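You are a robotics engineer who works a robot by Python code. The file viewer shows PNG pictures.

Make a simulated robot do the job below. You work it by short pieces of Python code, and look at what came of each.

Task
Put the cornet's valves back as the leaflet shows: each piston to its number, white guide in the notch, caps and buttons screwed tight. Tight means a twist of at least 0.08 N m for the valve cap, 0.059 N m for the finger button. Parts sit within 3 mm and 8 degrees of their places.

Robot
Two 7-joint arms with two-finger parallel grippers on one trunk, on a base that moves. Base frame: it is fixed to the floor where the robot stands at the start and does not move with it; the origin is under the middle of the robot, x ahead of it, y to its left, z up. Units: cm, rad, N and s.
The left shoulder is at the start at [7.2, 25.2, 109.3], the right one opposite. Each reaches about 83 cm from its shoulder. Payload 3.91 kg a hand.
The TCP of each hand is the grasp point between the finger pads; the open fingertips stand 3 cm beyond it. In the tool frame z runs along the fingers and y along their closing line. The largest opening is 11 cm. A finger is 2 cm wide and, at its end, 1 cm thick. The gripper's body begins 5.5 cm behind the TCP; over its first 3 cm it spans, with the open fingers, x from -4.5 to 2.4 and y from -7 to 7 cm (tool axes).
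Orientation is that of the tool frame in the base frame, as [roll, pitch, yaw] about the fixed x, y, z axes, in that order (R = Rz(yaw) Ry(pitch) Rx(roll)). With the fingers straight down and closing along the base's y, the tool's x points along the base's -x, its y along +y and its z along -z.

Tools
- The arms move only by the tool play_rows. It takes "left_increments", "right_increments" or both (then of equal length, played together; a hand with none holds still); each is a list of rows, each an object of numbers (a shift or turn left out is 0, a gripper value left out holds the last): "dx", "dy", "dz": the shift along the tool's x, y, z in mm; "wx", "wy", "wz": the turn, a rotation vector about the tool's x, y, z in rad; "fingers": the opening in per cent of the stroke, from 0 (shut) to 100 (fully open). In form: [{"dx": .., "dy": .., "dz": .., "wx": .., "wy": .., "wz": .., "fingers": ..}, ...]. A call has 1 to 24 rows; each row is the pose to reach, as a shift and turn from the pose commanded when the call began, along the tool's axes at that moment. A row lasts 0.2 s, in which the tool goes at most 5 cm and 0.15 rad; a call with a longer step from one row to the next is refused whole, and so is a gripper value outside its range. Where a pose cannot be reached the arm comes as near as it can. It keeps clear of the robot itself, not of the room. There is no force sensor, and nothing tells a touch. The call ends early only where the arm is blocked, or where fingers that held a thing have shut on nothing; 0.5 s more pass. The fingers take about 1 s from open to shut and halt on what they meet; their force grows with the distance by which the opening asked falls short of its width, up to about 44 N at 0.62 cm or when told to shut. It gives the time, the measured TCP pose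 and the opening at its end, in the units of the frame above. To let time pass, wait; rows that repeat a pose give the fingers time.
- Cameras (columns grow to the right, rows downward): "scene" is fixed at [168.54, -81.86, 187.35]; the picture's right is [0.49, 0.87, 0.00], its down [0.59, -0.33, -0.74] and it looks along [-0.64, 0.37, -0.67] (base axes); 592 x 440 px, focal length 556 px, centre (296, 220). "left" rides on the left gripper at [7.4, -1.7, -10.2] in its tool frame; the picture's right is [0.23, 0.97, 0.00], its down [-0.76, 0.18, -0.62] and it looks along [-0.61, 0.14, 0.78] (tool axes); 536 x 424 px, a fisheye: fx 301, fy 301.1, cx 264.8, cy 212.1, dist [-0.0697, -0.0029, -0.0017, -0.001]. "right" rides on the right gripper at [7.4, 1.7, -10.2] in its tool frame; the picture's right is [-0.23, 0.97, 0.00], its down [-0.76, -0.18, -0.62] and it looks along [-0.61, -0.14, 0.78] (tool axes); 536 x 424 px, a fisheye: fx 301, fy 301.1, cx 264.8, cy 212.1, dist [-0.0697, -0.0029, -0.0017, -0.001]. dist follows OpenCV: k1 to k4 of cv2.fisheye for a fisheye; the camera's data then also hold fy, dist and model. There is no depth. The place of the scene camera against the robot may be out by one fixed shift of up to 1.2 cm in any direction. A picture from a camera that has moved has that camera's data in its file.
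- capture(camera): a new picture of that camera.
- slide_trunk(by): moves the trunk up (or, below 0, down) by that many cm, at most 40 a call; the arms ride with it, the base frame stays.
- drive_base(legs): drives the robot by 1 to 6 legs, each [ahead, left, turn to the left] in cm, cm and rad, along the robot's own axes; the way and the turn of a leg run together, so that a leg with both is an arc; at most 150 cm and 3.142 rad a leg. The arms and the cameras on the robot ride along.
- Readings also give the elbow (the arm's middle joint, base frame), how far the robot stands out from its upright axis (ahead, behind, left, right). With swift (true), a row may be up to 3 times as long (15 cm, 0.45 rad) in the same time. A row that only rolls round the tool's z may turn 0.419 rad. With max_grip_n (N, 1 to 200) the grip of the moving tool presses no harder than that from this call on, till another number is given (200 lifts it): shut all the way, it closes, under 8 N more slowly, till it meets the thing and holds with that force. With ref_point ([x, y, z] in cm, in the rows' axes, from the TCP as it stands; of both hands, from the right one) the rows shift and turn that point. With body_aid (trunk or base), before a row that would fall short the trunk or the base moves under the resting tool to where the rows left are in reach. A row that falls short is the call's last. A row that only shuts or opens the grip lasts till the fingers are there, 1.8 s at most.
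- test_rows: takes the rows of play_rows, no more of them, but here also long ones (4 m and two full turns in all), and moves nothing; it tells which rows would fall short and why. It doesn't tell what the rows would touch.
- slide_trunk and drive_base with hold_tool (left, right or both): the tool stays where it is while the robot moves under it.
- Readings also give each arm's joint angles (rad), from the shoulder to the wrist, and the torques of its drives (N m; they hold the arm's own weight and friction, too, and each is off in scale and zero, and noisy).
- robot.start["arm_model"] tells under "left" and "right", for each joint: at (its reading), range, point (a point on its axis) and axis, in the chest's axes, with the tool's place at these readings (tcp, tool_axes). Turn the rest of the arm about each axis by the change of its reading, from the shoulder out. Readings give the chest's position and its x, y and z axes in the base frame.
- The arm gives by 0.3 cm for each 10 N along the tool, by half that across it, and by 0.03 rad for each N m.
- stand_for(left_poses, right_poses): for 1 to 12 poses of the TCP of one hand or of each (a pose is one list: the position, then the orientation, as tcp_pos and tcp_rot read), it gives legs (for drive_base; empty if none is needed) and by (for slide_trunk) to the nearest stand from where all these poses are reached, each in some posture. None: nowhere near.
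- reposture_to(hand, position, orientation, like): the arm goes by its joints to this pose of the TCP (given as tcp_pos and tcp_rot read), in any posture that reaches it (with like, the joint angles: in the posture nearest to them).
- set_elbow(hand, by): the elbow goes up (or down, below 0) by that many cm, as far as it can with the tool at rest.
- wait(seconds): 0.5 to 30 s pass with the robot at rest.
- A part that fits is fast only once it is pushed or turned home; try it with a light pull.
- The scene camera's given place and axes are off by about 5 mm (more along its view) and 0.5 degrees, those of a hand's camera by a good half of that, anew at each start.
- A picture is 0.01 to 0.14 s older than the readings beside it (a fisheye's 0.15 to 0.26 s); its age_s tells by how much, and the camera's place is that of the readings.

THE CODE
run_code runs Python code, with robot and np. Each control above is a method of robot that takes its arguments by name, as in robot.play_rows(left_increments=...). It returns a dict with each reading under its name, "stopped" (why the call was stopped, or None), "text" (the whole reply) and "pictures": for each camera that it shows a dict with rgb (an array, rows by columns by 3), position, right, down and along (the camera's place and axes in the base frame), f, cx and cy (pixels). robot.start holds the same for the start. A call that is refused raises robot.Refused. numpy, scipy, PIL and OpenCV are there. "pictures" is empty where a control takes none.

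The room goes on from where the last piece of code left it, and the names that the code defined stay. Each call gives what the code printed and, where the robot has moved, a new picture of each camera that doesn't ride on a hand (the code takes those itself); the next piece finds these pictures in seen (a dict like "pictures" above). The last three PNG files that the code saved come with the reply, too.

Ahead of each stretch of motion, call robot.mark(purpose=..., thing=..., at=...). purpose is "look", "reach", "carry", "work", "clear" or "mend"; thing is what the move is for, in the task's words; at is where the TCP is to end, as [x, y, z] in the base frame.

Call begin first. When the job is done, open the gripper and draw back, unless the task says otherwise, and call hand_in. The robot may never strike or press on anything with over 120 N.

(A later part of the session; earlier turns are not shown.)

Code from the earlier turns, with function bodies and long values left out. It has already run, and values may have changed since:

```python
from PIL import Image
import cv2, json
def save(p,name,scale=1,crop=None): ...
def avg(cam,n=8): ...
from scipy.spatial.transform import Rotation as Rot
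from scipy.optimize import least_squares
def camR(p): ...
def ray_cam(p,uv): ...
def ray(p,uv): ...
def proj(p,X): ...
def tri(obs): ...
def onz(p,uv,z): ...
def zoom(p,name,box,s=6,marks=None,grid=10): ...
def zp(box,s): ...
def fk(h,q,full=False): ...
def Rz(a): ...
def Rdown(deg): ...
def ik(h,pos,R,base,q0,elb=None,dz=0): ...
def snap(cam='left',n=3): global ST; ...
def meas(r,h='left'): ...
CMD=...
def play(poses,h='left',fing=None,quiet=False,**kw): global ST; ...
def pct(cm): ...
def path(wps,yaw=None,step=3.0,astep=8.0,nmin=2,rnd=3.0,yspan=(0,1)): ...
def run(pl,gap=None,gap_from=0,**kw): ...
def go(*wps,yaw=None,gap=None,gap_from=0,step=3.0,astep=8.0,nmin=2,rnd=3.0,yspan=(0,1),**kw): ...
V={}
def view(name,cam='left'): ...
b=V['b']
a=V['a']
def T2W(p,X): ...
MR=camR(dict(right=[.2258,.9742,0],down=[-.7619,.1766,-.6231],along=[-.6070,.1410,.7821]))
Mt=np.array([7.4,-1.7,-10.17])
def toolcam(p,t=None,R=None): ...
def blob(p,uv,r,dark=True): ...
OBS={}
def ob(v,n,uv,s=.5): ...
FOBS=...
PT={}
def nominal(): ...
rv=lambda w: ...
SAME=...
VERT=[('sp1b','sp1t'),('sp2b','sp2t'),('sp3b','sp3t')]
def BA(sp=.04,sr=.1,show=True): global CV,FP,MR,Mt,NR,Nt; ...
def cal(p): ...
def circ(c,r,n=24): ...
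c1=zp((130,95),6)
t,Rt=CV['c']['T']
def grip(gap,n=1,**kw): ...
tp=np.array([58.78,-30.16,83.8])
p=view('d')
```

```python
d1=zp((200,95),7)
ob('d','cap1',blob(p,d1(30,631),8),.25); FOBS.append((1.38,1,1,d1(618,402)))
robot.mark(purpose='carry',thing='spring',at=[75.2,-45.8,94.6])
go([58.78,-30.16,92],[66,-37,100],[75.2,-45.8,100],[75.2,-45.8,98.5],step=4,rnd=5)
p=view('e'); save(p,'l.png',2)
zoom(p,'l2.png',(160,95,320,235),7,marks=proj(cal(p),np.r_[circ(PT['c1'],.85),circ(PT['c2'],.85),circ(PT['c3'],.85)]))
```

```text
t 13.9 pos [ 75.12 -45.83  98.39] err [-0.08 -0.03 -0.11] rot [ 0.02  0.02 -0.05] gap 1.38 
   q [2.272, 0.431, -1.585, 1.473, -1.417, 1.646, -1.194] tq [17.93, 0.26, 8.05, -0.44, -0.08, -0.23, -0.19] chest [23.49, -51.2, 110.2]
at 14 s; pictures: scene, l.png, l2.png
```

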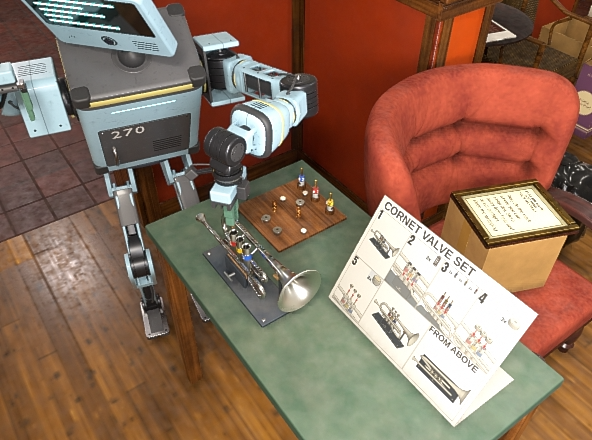

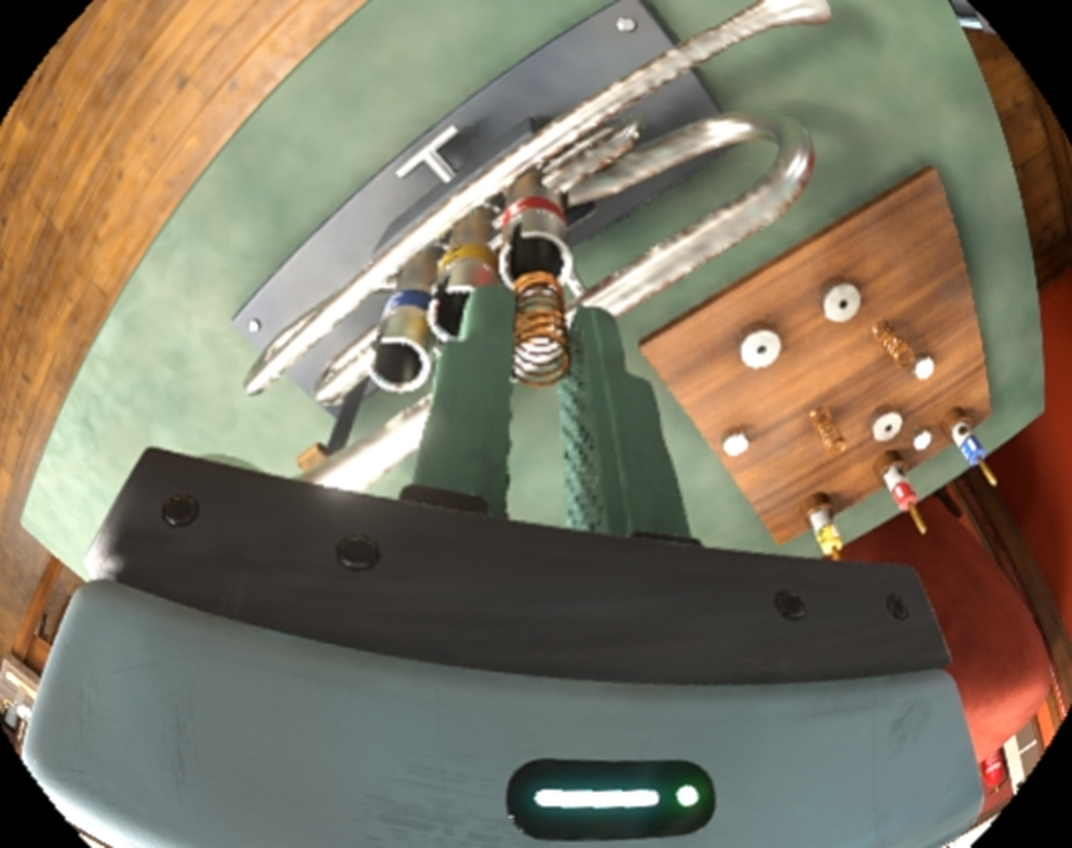

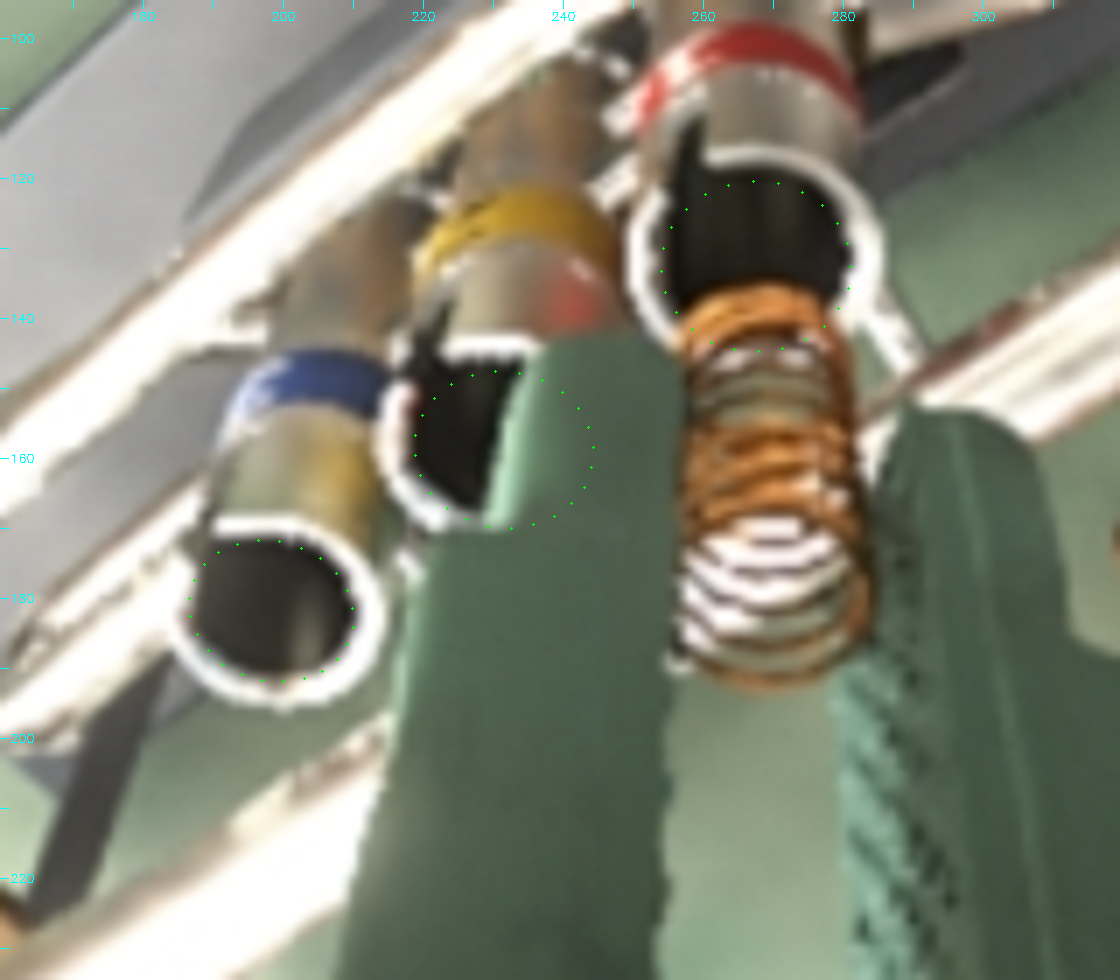

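```python
def ortho(q,c,z,half=(2,2),res=100):
    xs=np.arange(-half[0],half[0],1/res);ys=np.arange(half[1],-half[1],-1/res); X,Y=np.meshgrid(xs+c[0],ys+c[1])
    uv=proj(q,np.c_[X.ravel(),Y.ravel(),np.full(X.size,z)]).astype(np.float32)
    return cv2.remap(q['rgb'],uv[:,0].reshape(X.shape),uv[:,1].reshape(X.shape),cv2.INTER_CUBIC)
def ringfit(q,c,r0,sign=1,w=.22,rfix=None,thr=60,ang=None,ch=None,tol=.03):
    g=q['rgb'].astype(float).min(2) if ch is None else ch(q['rgb'].astype(float)); c=np.array(c,float); r=r0
    th=np.radians(np.arange(0,360,4) if ang is None else np.array(ang))
    for it in range(3):
        rs=np.arange(r-w,r+w,.01); pts=[]
        for t in th:
            X=c+np.c_[rs*np.cos(t),rs*np.sin(t),0*rs]; uv=proj(q,X)
            s=cv2.remap(g.astype(np.float32),uv[None,:,0].astype(np.float32),uv[None,:,1].astype(np.float32),cv2.INTER_CUBIC)[0]
            d=sign*(s[10:]-s[:-10]); k=d.argmax()
            if d[k]>thr and 0<k<len(d)-1: pts.append(X[k+5,:2])
        pts=np.array(pts)
        s=least_squares(lambda x:np.r_[np.linalg.norm(pts-x[:2],axis=1)-(x[2] if rfix is None else rfix),.01*(x[2]-r0)],[c[0],c[1],r],loss='cauchy',f_scale=tol*.6)
        c[:2]=s.x[:2]; r=s.x[2] if rfix is None else rfix; w=max(.14,w*.7)
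    inl=abs(s.fun[:-1])<tol
    return c,r,int(inl.sum()),pts[inl]
def showfit(q,fits,name,half=1.6,res=120):
    ims=[]
    for c,r,n,pts in fits:
        im=ortho(q,c,c[2],(half,half),res).copy()
        for P_ in pts: cv2.circle(im,(int((P_[0]-c[0]+half)*res),int((c[1]-P_[1]+half)*res)),1,(255,0,0),-1)
        for P_ in circ(c,r,36): cv2.circle(im,(int((P_[0]-c[0]+half)*res),int((c[1]-P_[1]+half)*res)),1,(0,255,0),-1)
        cv2.drawMarker(im,(int(half*res),)*2,(0,255,0),0,10); ims.append(im)
    if name: Image.fromarray(np.hstack(ims)).save(name)
    return np.hstack(ims)
q=cal(p)
fits=[ringfit(q,PT[k],.85) for k in ['c1','c2','c3']]
for f in fits: print(f[:3])
showfit(q,fits,'l.png')
zoom(p,'l2.png',(310,70,510,290),5,marks=proj(q,[PT[k] for k in ['cap1','cap2','btn1','btip','rtip','trayA','trayB','trayC','trayD','sp2t','sp3t','sp2b','sp3b']]))
```

```text
(array([ 75.185, -45.931,  91.109]), np.float64(0.9243562640779769), 53)
(array([ 78.188, -45.634,  91.108]), np.float64(0.8656598086263819), 33)
(array([ 81.222, -45.304,  91.109]), np.float64(0.8934413814744754), 58)
at 14 s; pictures: l.png, l2.png
```

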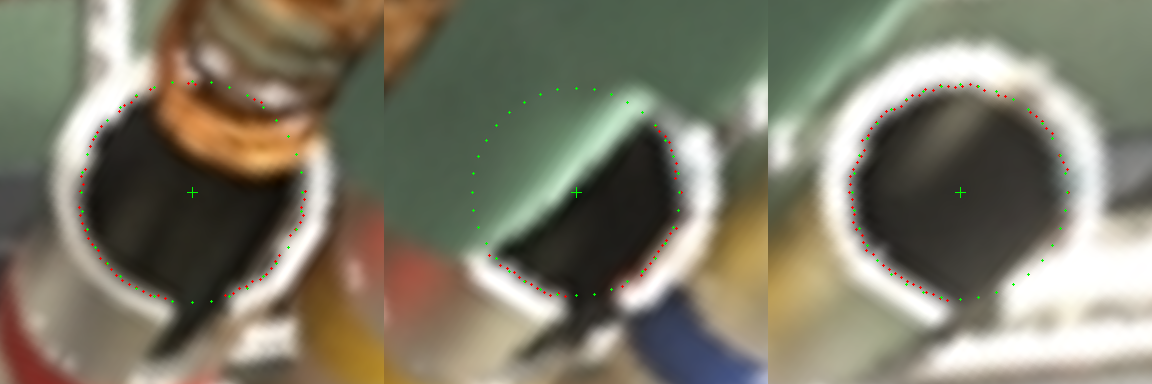

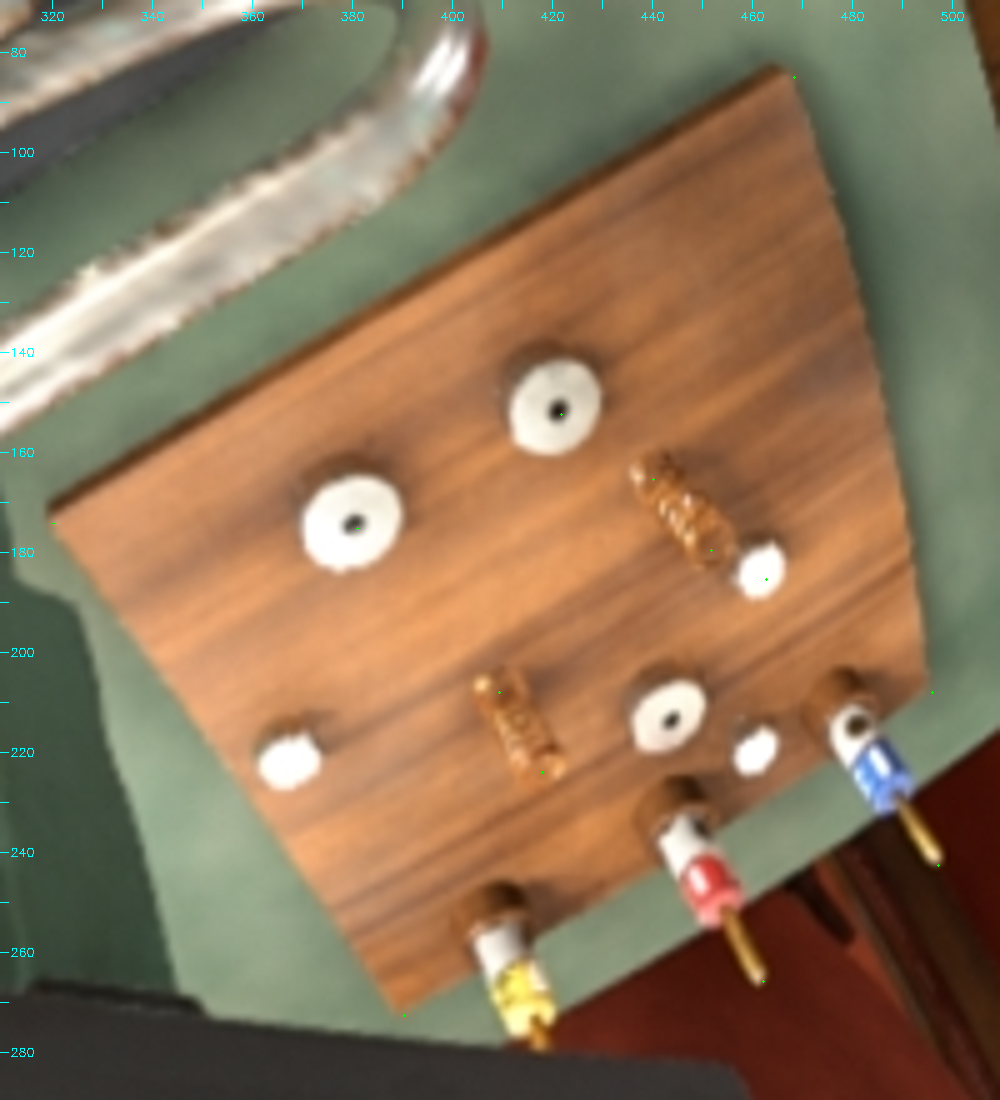

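```python
e2=zp((310,70),5)
ob('e','c1',proj(q,fits[0][0]),.5);ob('e','c3',proj(q,fits[2][0]),.4);ob('e','c2',proj(q,fits[1][0]),1)
for k,uv in dict(cap1=(558,411),cap2=(353,524),cap3=(671,720)).items(): ob('e',k,blob(p,e2(*uv),3.7),.25)
for k,uv in dict(btn1=(761,571),btn2=(756,751),btn3=(289,761)).items(): ob('e',k,blob(p,e2(*uv),8,False),.5)
for k,uv in dict(btip=(935,858),rtip=(758,976),trayA=(792,76),trayB=(48,518),trayC=(399,1015),trayD=(928,688)).items(): ob('e',k,e2(*uv),.7)
ob('e','screw1',blob(p,(313,12),6,False),1);ob('a','screw1',blob(a,(301,101),4,False),1)
BA()
t,Rt=CV['e']['T']; print(t,Rt.T@(PT['c1']-t))
def inz_tool(p,uv,z): return onz(toolcam(p),uv,z)
e1=zp((160,95),7)
print(inz_tool(p,e1(773,598),1.85))
tc=toolcam(p)
zoom(p,'l2.png',(235,110,305,200),12,marks=proj(tc,np.r_[circ([0,0,1.85],.7),circ([0,0,5.25],.7)]))
```

```text
chi2 83.11673245318569 124 dt [-0.08  -0.123  0.082] [0.051 0.03  0.113] dr [-0.087 -0.37  -0.018] [0.085 0.11  0.107] fp [-0.02   0.08  -0.011] Mt [  7.301  -1.866 -10.088]
btip [ 54.822 -14.121  86.14 ] [0.07  0.15  0.148]
btn1 [ 57.687 -22.299  79.794] [0.073 0.099 0.154]
btn2 [ 58.677 -15.211  79.794] [0.089 0.146 0.156]
btn3 [ 72.853 -23.943  79.793] [0.084 0.128 0.156]
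c1 [ 75.162 -45.837  91.13 ] [0.066 0.065 0.162]
c2 [ 78.175 -45.503  91.128] [0.092 0.077 0.163]
c3 [ 81.198 -45.232  91.131] [0.093 0.071 0.163]
cap1 [ 62.821 -30.578  79.815] [0.046 0.051 0.129]
cap2 [ 68.819 -30.226  79.799] [0.057 0.055 0.129]
cap3 [ 61.589 -18.569  79.807] [0.065 0.088 0.13 ]
rtip [ 61.819 -13.489  86.138] [0.09  0.112 0.146]
screw1 [ 67.15  -50.298  78.421] [0.107 0.111 0.488]
screw2 [ 66.425 -43.144  78.322] [0.186 0.125 0.311]
sp1b [ 58.81  -30.12   78.576] [0.049 0.06  0.139]
sp1t [ 58.811 -30.121  81.96 ] [0.048 0.059 0.141]
sp2b [ 60.268 -26.394  78.576] [0.055 0.074 0.139]
sp2t [ 60.268 -26.393  81.961] [0.054 0.073 0.141]
sp3b [ 66.556 -21.871  78.576] [0.089 0.102 0.139]
sp3t [ 66.553 -21.871  81.958] [0.089 0.102 0.142]
trayA [ 52.628 -35.616  78.575] [0.059 0.061 0.139]
trayB [ 75.454 -33.354  78.573] [0.088 0.083 0.139]
trayC [72.959 -9.415 78.577] [0.112 0.133 0.139]
trayD [ 50.094 -11.828  78.571] [0.078 0.114 0.139]
ytip [ 68.92  -12.84   86.143] [0.113 0.121 0.147]
{}
fing [-0.3  0.6 -0.2  1.   0.2 -0.1  0.3 -0.5  0.3  0.2 -0.5 -0.4  0.4 -0.4  0.  -0.6]
0 [ 0.001  0.21  -0.005] [0.061 0.01  0.045]
a [ 0.003 -0.034 -0.012] [-0.08   0.001 -0.096]
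b [ 0.017  0.002 -0.045] [-0.021  0.001  0.007]
c [0.036 0.07  0.109] [ 0.058 -0.081 -0.004]
d [-0.064 -0.107 -0.081] [-0.043  0.064 -0.05 ]
e [0.007 0.055 0.034] [0.096 0.04  0.009]
[ 75.142 -45.84   98.419] [-0.026 -0.026  7.289]
[-0.14   0.124  1.85 ]
at 14 s; pictures: l2.png
```

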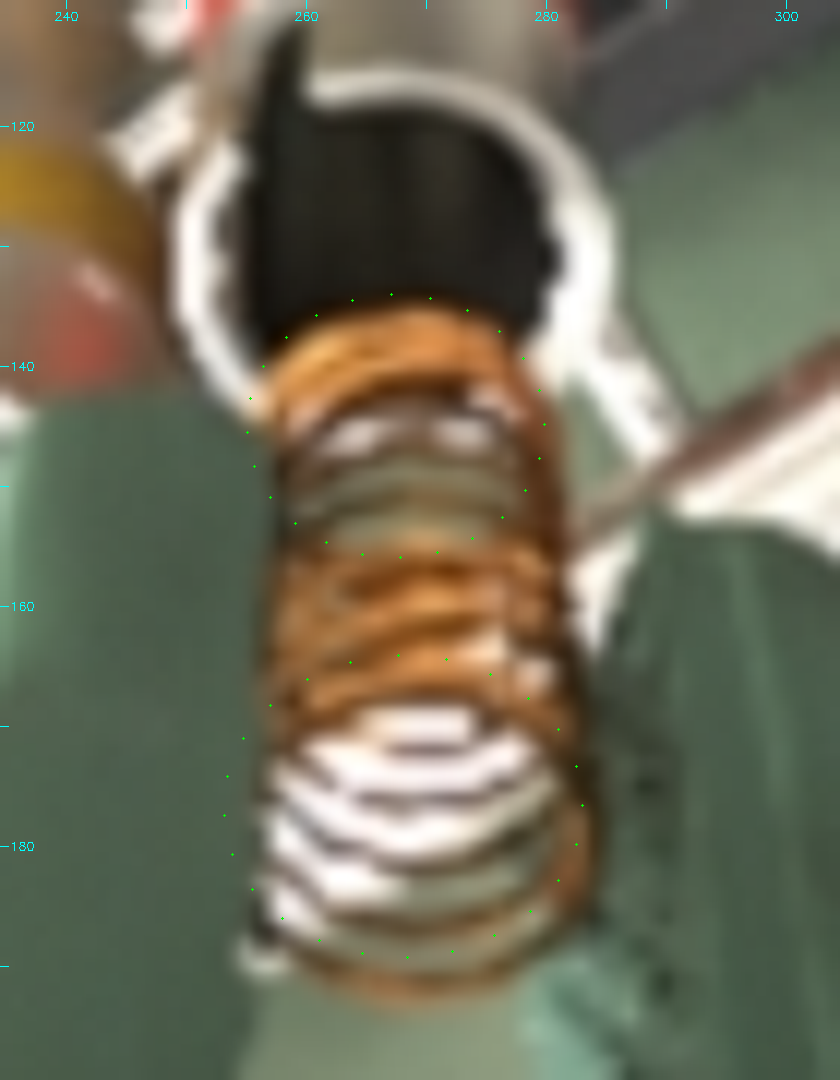

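```python
go([75.23,-45.87,97],[75.23,-45.87,94.55],step=1.3)
p=view('f')
zoom(p,'l2.png',(160,115,320,255),7,marks=proj(cal(p),np.r_[circ(PT['c1'],.89),circ(PT['c2'],.89),circ(PT['c3'],.89)]))
```

```text
t 15.0 pos [ 75.25 -45.97  94.47] err [ 0.02 -0.1  -0.08] rot [0.15 0.15 0.13] gap 1.38 
   q [2.227, 0.435, -1.632, 1.491, -1.454, 1.576, -1.185] tq [17.74, -1.63, 8.43, -0.74, -0.01, -0.8, -0.3] chest [23.46, -51.17, 110.2]
at 15 s; pictures: scene, l2.png
```

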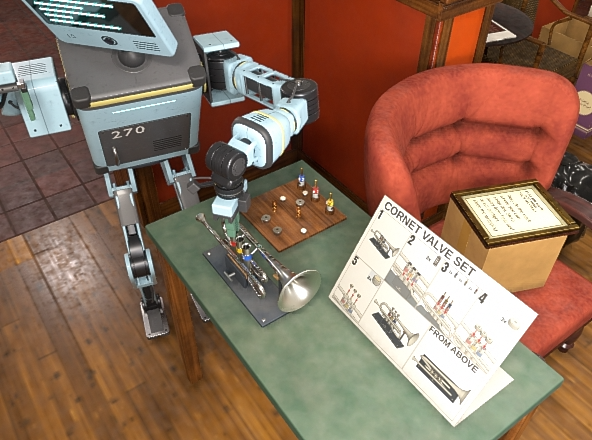

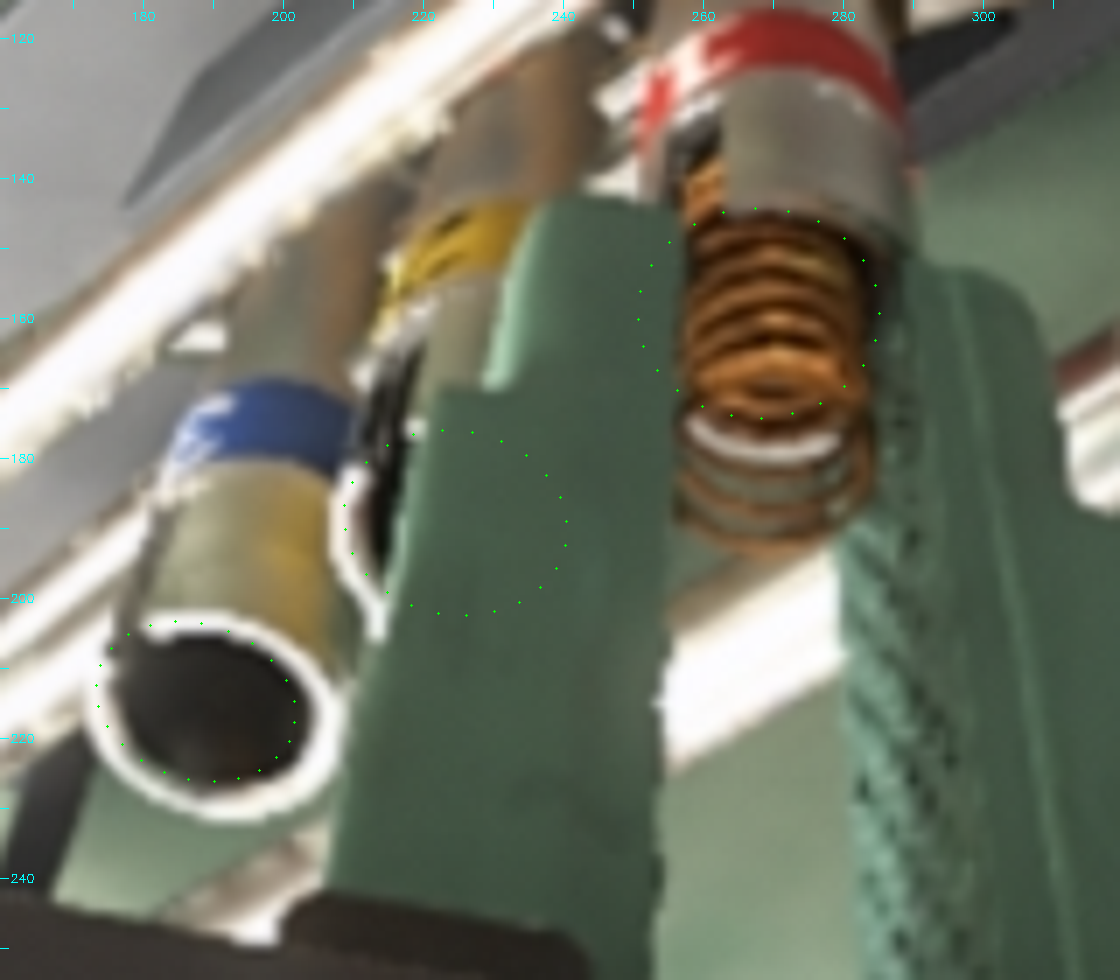

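```python
q=cal(p); f=ringfit(q,PT['c3']+[0,.12,0],.89); print(f[:3]); ob('f','c3',proj(q,f[0]),.4)
def addtray(v,names=('cap1','cap2','cap3','btn1','btn2','btn3'),mx=3.5):
    p=V[v]; q=cal(p)
    for k in names:
        uv=proj(q,PT[k]); d=np.linalg.norm(PT[k]-q['position'])
        if not(10<uv[0]<526 and 10<uv[1]<300): continue
        w=blob(p,uv,301*.47/d) if k[0]=='c' else blob(p,uv,301*1.05/d,False)
        print(k,np.round(np.array(w)-uv,1),end='; ')
        if np.linalg.norm(np.array(w)-uv)<mx: ob(v,k,w,.3 if k[0]=='c' else .6)
addtray('f')
robot.mark(purpose='clear',thing='spring',at=[75.2,-45.85,98])
grip(2.6)
robot.mark(purpose='reach',thing='spring',at=[60.27,-26.39,83.8])
go([75.2,-45.85,99],[62,-29,97],[60.27,-26.39,90],[60.27,-26.39,83.8],yaw=95,step=4,rnd=4,yspan=(0.1,.8))
p=view('g'); save(p,'l.png',2)
zoom(p,'l2.png',(190,95,350,255),6,marks=proj(cal(p),np.r_[circ(PT['sp2t'],.7),circ(PT['sp2b'],.7),circ(PT['sp3t'],.7),[PT['cap1'],PT['cap2'],PT['btn1'],PT['cap3']]]))
save(V['f'],'l3.png',1.5)
```

```text
(array([ 81.133, -45.067,  91.131]), np.float64(0.8938789095159991), 50)
cap1 [1.4 0.4]; cap2 [1.5 0.8]; cap3 [1.2 0.6]; btn1 [1.2 0.2]; btn2 [1.2 0.3]; btn3 [1.4 0.6]; t 15.6 pos [ 75.22 -45.89  94.41] err [-0.01 -0.02 -0.14] rot [0.15 0.15 0.13] gap 2.57 
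   q [2.227, 0.433, -1.632, 1.487, -1.452, 1.576, -1.187] tq [17.97, -0.13, 8.45, -0.42, -0.08, -0.28, -0.2] chest [23.49, -51.21, 110.2]
t 18.9 pos [ 60.17 -26.48  83.81] err [-0.1  -0.09  0.01] rot [-0.08  0.26 -0.2 ] gap 2.57 
   q [2.105, 1.164, -1.806, 2.264, -1.714, 1.393, -0.26] tq [10.03, 0.41, 6.78, 0.9, -0.08, -0.26, -0.32] chest [23.58, -51.2, 110.32]
at 19 s; pictures: scene, l.png, l2.png, l3.png
```

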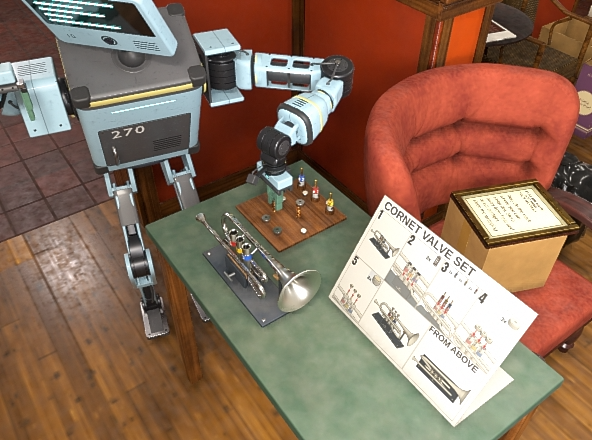

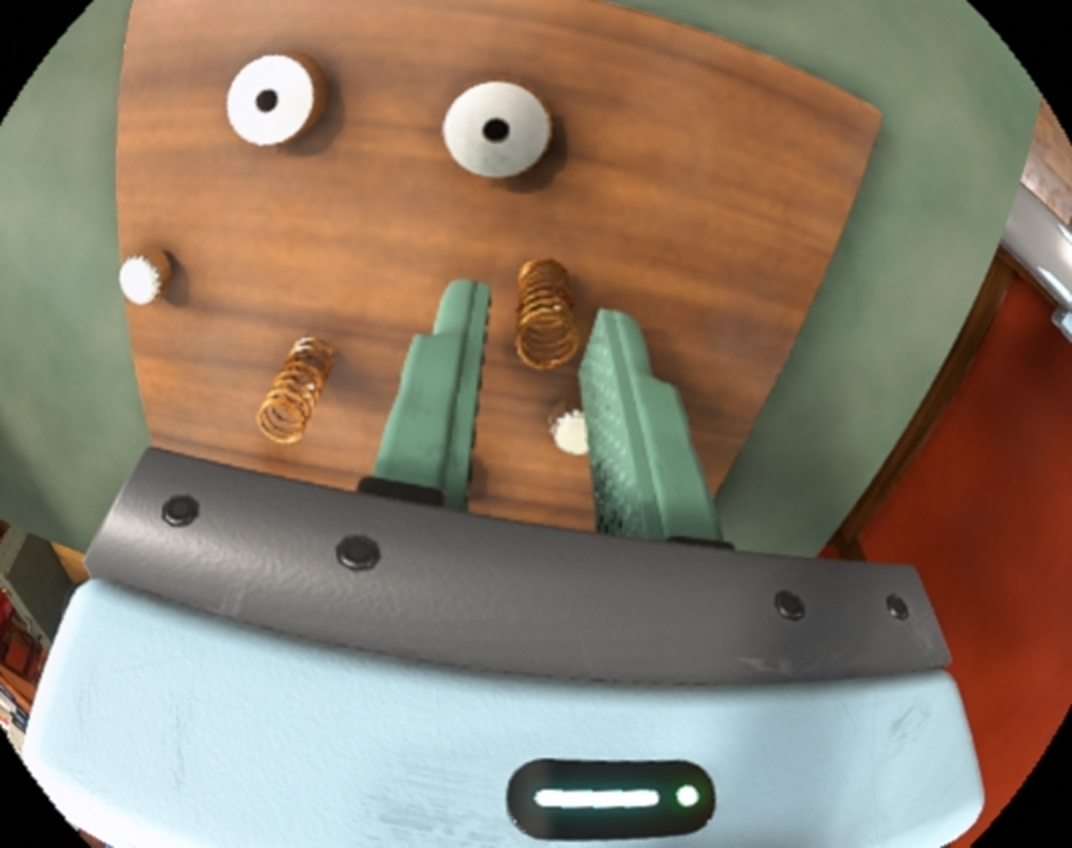

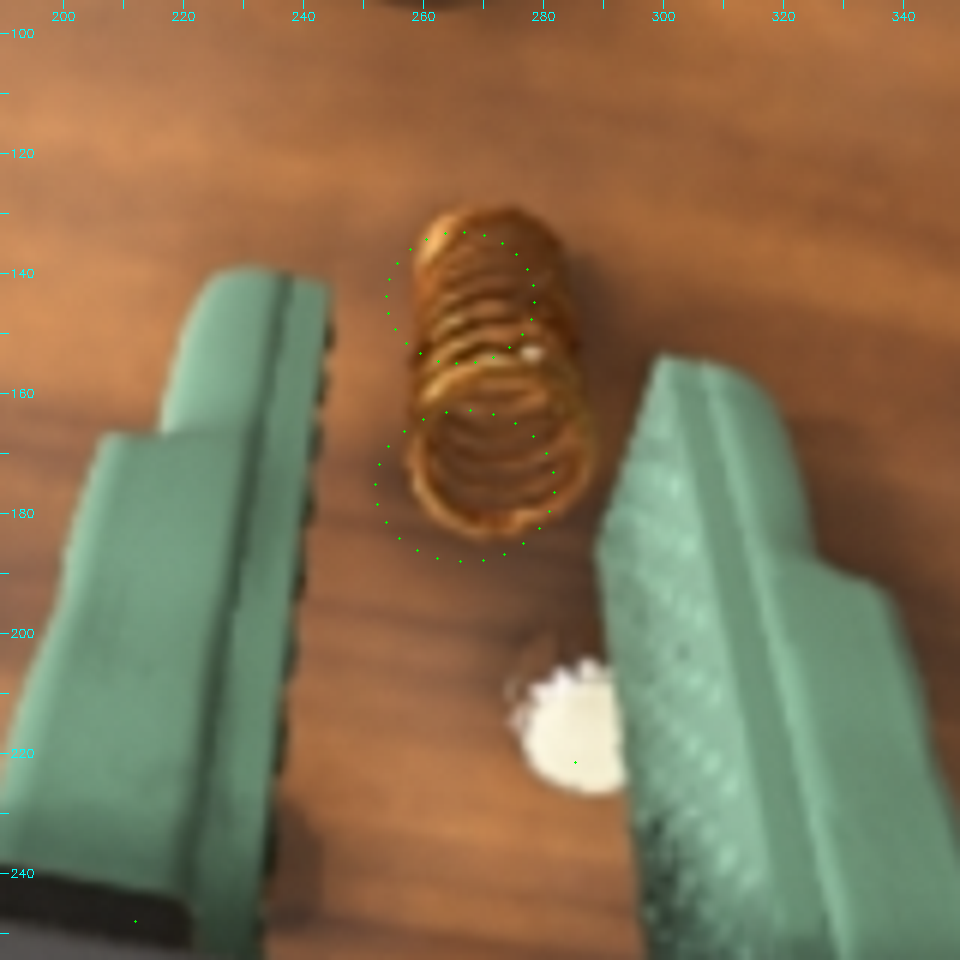

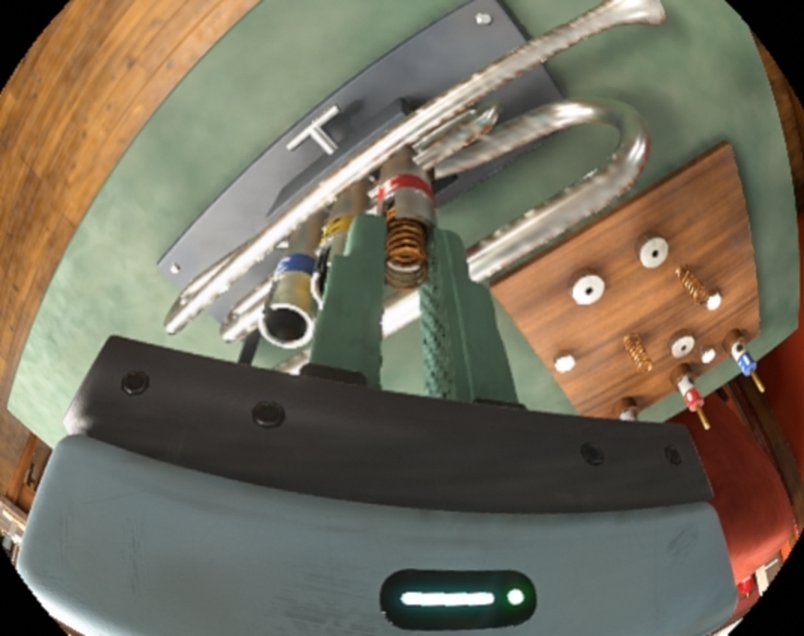

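```python
g2=zp((190,95),6)
ob('g','cap1',blob(p,(247.5,64.5),11),.3);ob('g','cap2',blob(p,(133,49.7),9),.3);ob('g','btn3',blob(p,(69.5,139.5),15,False),1)
ob('g','sp2t',g2(501,459),.7);ob('g','sp2b',g2(490,274),1);ob('g','sp3t',(140.5,209.5),1);ob('g','trayA',(440.5,56),1);ob('g','btn1',g2(588,735),1)
FOBS+= [(2.57,1,1,g2(661,353)),(2.57,-1,1,g2(594,545)),(2.57,1,-1,g2(328,281))]
for sp,sr in [(.04,.1),(.08,.1),(.08,.2),(.15,.2)]:
    BA(sp,sr,show=(sp,sr)==(.08,.2)); t,Rt=CV['g']['T']; print('>>',sp,sr,Mt,t,Rt.T@(PT['sp2t']-t),PT['c1'])
for k,v in V.items():
    if 'cmd' in v:
        t,Rt=cal(v)['T']; print(k,v['tcp']-v['cmd'][0],t-v['cmd'][0],CV[k]['T'][0]-v['cmd'][0],*[np.degrees(Rot.from_matrix(R_@v['cmd'][1].T).as_rotvec()) for R_ in (v['R'],Rt,CV[k]['T'][1])])
```

```text
>> 0.04 0.1 [  7.305  -1.842 -10.211] [ 60.299 -26.28   83.972] [0.271 0.16  1.957] [ 75.064 -45.896  91.221]
>> 0.08 0.1 [  7.294  -1.842 -10.175] [ 60.313 -26.276  84.073] [0.217 0.178 2.073] [ 75.089 -45.853  91.176]
chi2 80.1993780085086 160 dt [-0.075 -0.116  0.005] [0.051 0.035 0.111] dr [ 0.043 -0.154 -0.099] [0.112 0.139 0.128] fp [-0.014  0.101 -0.001] Mt [  7.282  -1.845 -10.189]
btip [ 54.721 -14.246  86.085] [0.08  0.164 0.153]
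btn1 [ 57.612 -22.408  79.758] [0.065 0.097 0.148]
btn2 [ 58.555 -15.332  79.76 ] [0.087 0.14  0.149]
btn3 [ 72.743 -24.043  79.76 ] [0.076 0.106 0.148]
c1 [ 75.113 -45.843  91.134] [0.078 0.074 0.169]
c2 [ 78.123 -45.516  91.132] [0.103 0.086 0.169]
c3 [ 81.148 -45.217  91.135] [0.108 0.081 0.169]
cap1 [ 62.716 -30.678  79.807] [0.046 0.057 0.132]
cap2 [ 68.714 -30.294  79.795] [0.054 0.062 0.132]
cap3 [ 61.478 -18.691  79.801] [0.066 0.096 0.133]
rtip [ 61.711 -13.567  86.083] [0.095 0.126 0.152]
screw1 [ 67.082 -50.37   78.42 ] [0.112 0.115 0.496]
screw2 [ 66.339 -43.204  78.392] [0.195 0.135 0.328]
sp1b [ 58.72  -30.207  78.551] [0.052 0.066 0.142]
sp1t [ 58.72  -30.208  81.996] [0.051 0.065 0.139]
sp2b [ 60.143 -26.524  78.553] [0.051 0.072 0.142]
sp2t [ 60.14  -26.525  82.001] [0.049 0.071 0.137]
sp3b [ 66.382 -22.056  78.553] [0.077 0.101 0.142]
sp3t [ 66.378 -22.057  81.993] [0.075 0.101 0.139]
trayA [ 52.569 -35.721  78.549] [0.064 0.065 0.142]
trayB [ 75.353 -33.411  78.548] [0.091 0.089 0.142]
trayC [72.801 -9.501 78.55 ] [0.118 0.146 0.142]
trayD [ 49.974 -11.974  78.544] [0.09  0.128 0.142]
ytip [ 68.811 -12.9    86.087] [0.118 0.134 0.153]
{}
fing [-0.1  0.1 -0.1  0.6 -0.1 -0.1 -0.  -0.4 -0.  -0.2 -0.5 -0.5  0.4 -0.4  0.2 -0.8 -0.1  0.4  0.3  0.5  0.3  0.8]
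0 [ 0.007  0.167 -0.014] [0.085 0.005 0.084]
a [ 0.026 -0.034 -0.013] [-0.117 -0.163 -0.107]
b [ 0.001  0.014 -0.143] [-0.043  0.069  0.064]
c [-0.018  0.042  0.083] [ 0.081 -0.033  0.02 ]
d [-0.132 -0.161 -0.142] [-0.063  0.118 -0.076]
e [-0.009  0.108  0.023] [0.127 0.048 0.055]
f [ 0.05  -0.076 -0.042] [-0.089 -0.03  -0.125]
g [0.082 0.097 0.249] [-0.013 -0.02  -0.068]
>> 0.08 0.2 [  7.282  -1.845 -10.189] [ 60.306 -26.28   84.06 ] [0.226 0.176 2.061] [ 75.113 -45.843  91.134]
>> 0.15 0.2 [  7.283  -1.858 -10.172] [ 60.304 -26.278  84.126] [0.2   0.185 2.119] [ 75.132 -45.821  91.117]
a [0. 0. 0.] [-0.093  0.019 -0.079] [-0.045 -0.051 -0.107] [-0.084  0.067  0.081] [0.064 0.114 0.026] [-0.011 -0.003 -0.052]
b [-0.01  0.08 -0.01] [-0.031  0.1    0.015] [-0.046  0.123 -0.165] [-0.105 -0.024  0.011] [-0.045 -0.074  0.03 ] [-0.065 -0.07   0.069]
c [-0.02 -0.07 -0.11] [-0.024 -0.095 -0.112] [-0.063 -0.045 -0.001] [-0.065  0.016  0.011] [-0.102 -0.064 -0.045] [-0.046 -0.063 -0.042]
d [-0.04  0.05  0.02] [0.061 0.045 0.092] [-0.094 -0.117 -0.064] [-0.105  0.057  0.011] [-0.027  0.011  0.054] [-0.045  0.05   0.032]
e [-0.08 -0.03 -0.11] [-0.072 -0.119 -0.139] [-0.068  0.001 -0.108] [ 0.024  0.024 -0.046] [-0.066  0.096 -0.049] [0.023 0.158 0.003]
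f [ 0.02 -0.1  -0.08] [-0.053  0.022  0.059] [ 0.028 -0.051 -0.002] [0.145 0.146 0.126] [0.084 0.078 0.163] [0.021 0.068 0.077]
g [-0.1  -0.09  0.01] [-0.045  0.013  0.012] [0.034 0.112 0.326] [-0.08   0.257 -0.199] [-0.123  0.28  -0.153] [-0.132  0.33  -0.223]
at 19 s; pictures: none, as the robot has not moved
```

```python
p2=snap()
print(p['age_s'],p2['age_s'],p['position'],p2['position'])
print(blob(p,(247.5,64.5),11),blob(p2,(247.5,64.5),11),blob(p,(133,49.7),9),blob(p2,(133,49.7),9))
q=CV['g']
fits=[ringfit(q,PT[k],1.2,-1) for k in ['cap1','cap2']]
for f in fits: print(f[:3])
for v in 'abcef':
    for k in ['cap1','cap2']:
        try: print(v,k,ringfit(CV[v],PT[k],1.2,-1)[:3])
        except Exception as e: pass
showfit(q,fits,'l.png')
```

```text
0.231 0.231 [ 62.62 -33.54  94.01] [ 62.62 -33.54  94.01]
(np.float64(247.78777841109448), np.float64(64.97963789925747)) (np.float64(247.79498341953908), np.float64(64.98266743979671)) (np.float64(133.01395667561835), np.float64(49.89998279172818)) (np.float64(133.01394605903934), np.float64(49.90158375139339))
(array([ 62.719, -30.674,  79.785]), np.float64(1.2636059950236234), 88)
(array([ 68.68 , -30.281,  79.777]), np.float64(1.263197743265827), 89)
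a cap1 (array([ 62.863, -30.761,  79.785]), np.float64(1.4307596101745317), 3)
b cap1 (array([ 62.663, -30.684,  79.785]), np.float64(1.2995312192397503), 70)
b cap2 (array([ 68.683, -30.302,  79.777]), np.float64(1.2981098716644477), 66)
c cap1 (array([ 62.626, -30.701,  79.785]), np.float64(1.2872534820338233), 35)
c cap2 (array([ 68.619, -30.322,  79.777]), np.float64(1.2904492070317246), 60)
e cap1 (array([ 62.732, -30.678,  79.785]), np.float64(1.3279196674316143), 11)
e cap2 (array([ 68.755, -30.287,  79.777]), np.float64(1.3065453842471986), 41)
f cap1 (array([ 62.455, -30.827,  79.785]), np.float64(1.5784962401180678), 14)
f cap2 (array([ 68.742, -30.357,  79.777]), np.float64(1.2958284934062807), 49)
at 19 s; pictures: l.png
```

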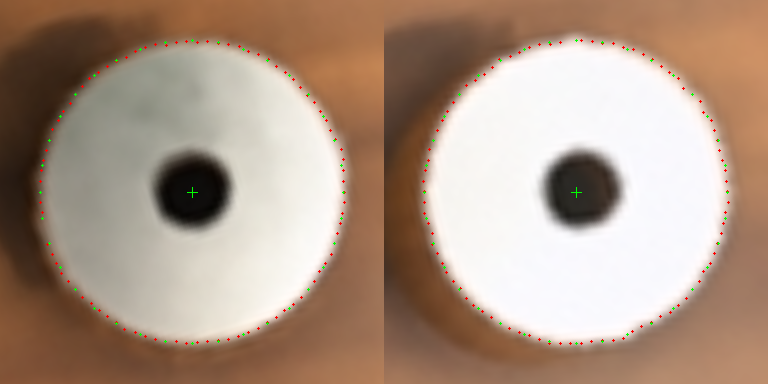

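```python
ST=robot.wait(seconds=0.5); print(ST['left_tcp_pos'],ST['left_tcp_rot'],ST['left_joint torques'],ST['chest position'])
p2=snap()
print(p['age_s'],p2['age_s'],p['position'],p2['position'])
print(blob(p,(247.5,64.5),11),blob(p2,(247.5,64.5),11),blob(p,(133,49.7),9),blob(p2,(133,49.7),9))
```

```text
[60.17, -26.47, 83.82] [3.137, -0.001, -1.487] [10.91, 0.25, 7.12, 0.95, 0.02, -0.15, -0.24] [23.57, -51.21, 110.32]
0.231 0.206 [ 62.62 -33.54  94.01] [ 62.62 -33.53  94.03]
(np.float64(247.78777841109448), np.float64(64.97963789925747)) (np.float64(245.2581042623537), np.float64(68.63268612587656)) (np.float64(133.01395667561835), np.float64(49.89998279172818)) (np.float64(127.1188029150278), np.float64(53.578445978480424))
at 19 s; pictures: scene
```

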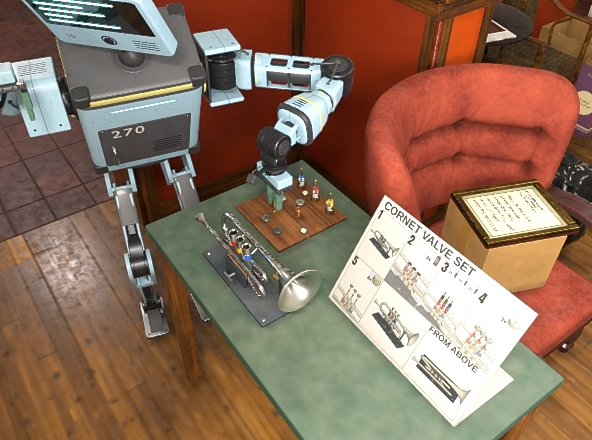

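```python
import inspect
STALE=set('abcdefg')
def view(name,cam='left',w=True):
    global ST
    if w: ST=robot.wait(seconds=0.5); print('  rest',ST[cam+'_tcp_pos'],'gap',ST[cam+'_finger_gap'],'tq',ST[cam+'_joint torques'])
    p=snap(cam,2); p['tcp'],p['R']=meas(ST,cam); p['cmd']=(CMD[cam][0].copy(),CMD[cam][1].copy()); p['gap']=ST[cam+'_finger_gap']; p['cam']=cam; V[name]=p; return p
def tpose(p):
    Rt=camR(p)@NR.T; t=p['position']-Rt@Nt
    return (t+p['tcp'])/2,Rot.from_matrix([Rt,p['R']]).mean().as_matrix()
def cal(p):
    t,Rt=tpose(p); q=toolcam(p,t+Rt@Mt,Rt@MR); q['T']=(t,Rt); return q
def BA(sp=.045,sr=.08,show=True,only=None):
    global Mt,MR,Nt,NR,FP,CV
    Nt,NR=nominal()
    vs=[v for v in V if any(k[0]==v for k in OBS)]; ns=sorted({n for v,n in OBS if sum(1 for _,m in OBS if m==n)>1})
    base={v:tpose(V[v]) for v in vs}
    X0=[PT[n] if n in PT else tri([(V[v],OBS[(v,n)][0]) for v in vs if (v,n) in OBS])[0] for n in ns]
    JS={v:[j for j,n in enumerate(ns) if (v,n) in OBS] for v in vs}
    UV={v:np.array([OBS[(v,ns[j])][0] for j in JS[v]]) for v in vs}; SG={v:np.array([OBS[(v,ns[j])][1] for j in JS[v]])[:,None] for v in vs}
    def un(x): return x[:3],x[3:6],x[6:9],x[9:9+6*len(vs)].reshape(-1,6),x[9+6*len(vs):].reshape(-1,3)
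    def cams(x):
        dt,dr,fp,dv,X=un(x); t=Nt+dt;R=rv(dr)@NR; o={}; RR=rv(dv[:,3:].copy())
        for i,v in enumerate(vs):
            Rt=RR[i]@base[v][1]; o[v]=toolcam(V[v],base[v][0]+dv[i,:3]+Rt@t,Rt@R); o[v]['T']=(base[v][0]+dv[i,:3],Rt)
        return t,R,o
    def f(x,det=False):
        dt,dr,fp,dv,X=un(x); t,R,cs=cams(x); e=[dt/.2,dr/np.radians(.3),fp/[.05,.08,.1]]; D={}
        for i,v in enumerate(vs):
            k=np.array([5,5,2]) if v=='0' else np.array([3,3,8]) if v in STALE else 1
            e+=[dv[i,:3]/sp/k,dv[i,3:]/np.radians(sr*(2.5 if v in STALE else 1))]
            if not JS[v]: continue
            d=(np.atleast_2d(proj(cs[v],X[JS[v]]))-UV[v])/SG[v]; e.append(d.ravel())
            if det:
                for j,dd in zip(JS[v],d): D[(v,ns[j])]=dd
        d=proj(toolcam(V['a'],t,R),[[sx*(1+fp[0]),sy*(g/2+fp[1]),3+fp[2]] for g,sx,sy,uv in FOBS])-[o[3] for o in FOBS]; e.append(d.ravel()/.7)
        for grp in SAME:
            z=np.array([X[ns.index(n),2] for n in grp if n in ns])
            if len(z): e.append((z-z.mean())/.02)
        for n,m in VERT:
            if n in ns and m in ns: e.append((X[ns.index(n),:2]-X[ns.index(m),:2])/.02)
        e.append((X[ns.index('c1')]+X[ns.index('c3')]-2*X[ns.index('c2')])/.01)
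        if det: return D,d
        return np.concatenate(e)
    s=least_squares(f,np.r_[np.zeros(9+6*len(vs)),np.ravel(X0)],x_scale='jac')
    sd=np.sqrt(np.diag(np.linalg.inv(s.jac.T@s.jac)))
    dt,dr,FP,dv,X=un(s.x); Mt,MR,CV=cams(s.x)
    for n,x in zip(ns,X): PT[n]=x
    if show:
        print('chi2',round(2*s.cost),len(s.fun)-len(s.x),'Mt',Mt,sd[:3],'dr',np.degrees(dr),np.degrees(sd[3:6]),'fp',FP)
        for n,x,e in zip(ns,X,un(sd)[4]):
            if only is None or any(n.startswith(o) for o in only): print(n,x,e)
        D,d=f(s.x,True); print({k:v.round(1) for k,v in D.items() if abs(v).max()>2.2})
        for v,d in list(zip(vs,dv))[-6:]: print(v,d[:3],np.degrees(d[3:]),'vs cmd',CV[v]['T'][0]-V[v]['cmd'][0])
p=view('h',w=False)
ob('h','cap1',blob(p,(245,68.5),11),.3);ob('h','cap2',blob(p,(127,53.5),9),.3);ob('h','btn3',blob(p,(63,144),15,False),1)
BA(only=['c','sp'])
t,Rt=CV['h']['T']; print(t,Rt.T@(PT['sp2t']-t))
zoom(p,'l2.png',(110,115,320,245),6,marks=proj(CV['h'],np.r_[circ(PT['sp2t'],.7),circ(PT['sp2b'],.7),circ(PT['sp3t'],.7),[PT['btn1']]]))
```

```text
chi2 47 169 Mt [  7.284  -1.878 -10.169] [0.05  0.037 0.104] dr [-0.06  -0.225 -0.184] [0.123 0.131 0.13 ] fp [-0.015  0.099 -0.007]
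c1 [ 75.061 -45.819  91.324] [0.089 0.079 0.173]
c2 [ 78.068 -45.508  91.325] [0.102 0.08  0.173]
c3 [ 81.076 -45.196  91.325] [0.123 0.086 0.173]
cap1 [ 62.669 -30.702  80.057] [0.039 0.054 0.138]
cap2 [ 68.665 -30.303  80.049] [0.05  0.06  0.138]
cap3 [ 61.414 -18.718  80.055] [0.059 0.096 0.139]
sp1b [ 58.683 -30.245  78.856] [0.052 0.064 0.145]
sp1t [ 58.683 -30.247  82.293] [0.05  0.063 0.142]
sp2b [ 60.093 -26.565  78.858] [0.048 0.069 0.145]
sp2t [ 60.091 -26.566  82.298] [0.046 0.069 0.141]
sp3b [ 66.314 -22.11   78.857] [0.071 0.098 0.145]
sp3t [ 66.31  -22.112  82.291] [0.069 0.098 0.143]
{}
c [-0.041  0.008  0.345] [ 0.031 -0.004 -0.013] vs cmd [-0.069 -0.075  0.234]
d [ 0.026 -0.083 -0.151] [-0.011 -0.001 -0.012] vs cmd [ 0.031 -0.037 -0.096]
e [-0.04   0.092  0.153] [0.072 0.087 0.055] vs cmd [-0.122  0.016  0.028]
f [0.019 0.02  0.135] [-0.048  0.    -0.035] vs cmd [-0.004 -0.02   0.124]
g [0.067 0.105 0.574] [ 0.005  0.054 -0.037] vs cmd [-0.009  0.061  0.585]
h [-0.004 -0.011 -0.016] [-0.     0.011 -0.012] vs cmd [-0.077 -0.047  0.007]
[ 60.193 -26.437  83.807] [0.118 0.106 1.51 ]
at 19 s; pictures: l2.png
```

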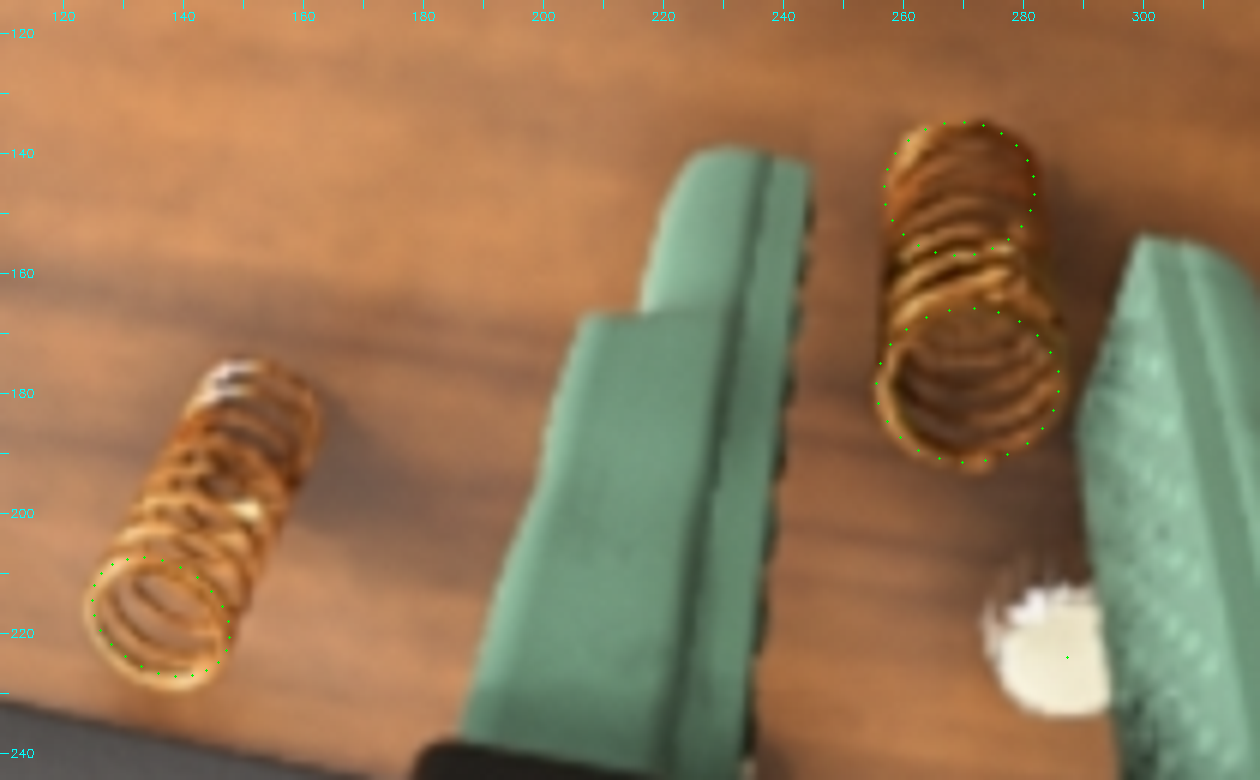

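```python
h2=zp((110,115),6)
ob('h','sp2t',h2(969,384),.7);ob('h','sp2b',h2(963,187),1);ob('h','sp3t',h2(157,622),.7);ob('h','btn1',h2(1064,656),1)
tp=np.array([60.16,-26.52,84.0])
play([(tp,Rdown(95),pct(2.2)),(tp,Rdown(95),0)],max_grip_n=8)
assert 1.2<ST['left_finger_gap']<1.5
robot.mark(purpose='carry',thing='spring',at=[78.1,-45.5,94.7])
go([60.16,-26.52,92],[68,-35,100],[78.1,-45.5,100],[78.1,-45.5,98.5],step=4,rnd=5)
p=view('i'); save(p,'l.png',2); q=cal(p)
zoom(p,'l2.png',(190,85,350,205),7,marks=np.r_[proj(q,np.r_[circ(PT['c1'],.89),circ(PT['c2'],.89),circ(PT['c3'],.89)]),proj(toolcam(p),np.r_[circ([0,0,1.7],.7),circ([0,0,5.15],.7)])])
fits=[ringfit(q,PT[k],.89) for k in ['c1','c2','c3']]
for f in fits: print(f[:3])
showfit(q,fits,'l3.png');
```

```text
t 20.7 pos [ 60.18 -26.43  84.1 ] err [0.02 0.09 0.1 ] rot [-0.07  0.14 -0.2 ] gap 1.38 
   q [2.11, 1.164, -1.801, 2.267, -1.709, 1.398, -0.257] tq [10.29, -0.07, 7.05, 0.92, 0.0, -0.19, -0.22] chest [23.57, -51.21, 110.32]
t 23.6 pos [ 78.21 -45.46  98.29] err [ 0.11  0.04 -0.21] rot [-0.08  0.26 -0.08] gap 1.38 
   q [2.288, 0.387, -1.625, 1.323, -1.401, 1.632, -0.435] tq [18.76, -0.11, 7.95, -0.75, -0.09, -0.27, -0.22] chest [23.45, -51.2, 110.22]
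  rest [78.19, -45.46, 98.29] gap 1.38 tq [19.43, 0.43, 7.82, -0.64, 0.01, -0.18, -0.22]
(array([ 75.01 , -45.79 ,  91.324]), np.float64(0.8643342344037961), 47)
(array([ 78.024, -45.478,  91.325]), np.float64(0.8866127526323603), 44)
(array([ 81.016, -45.188,  91.325]), np.float64(0.8971048790570283), 64)
at 24 s; pictures: scene, l.png, l2.png, l3.png
```

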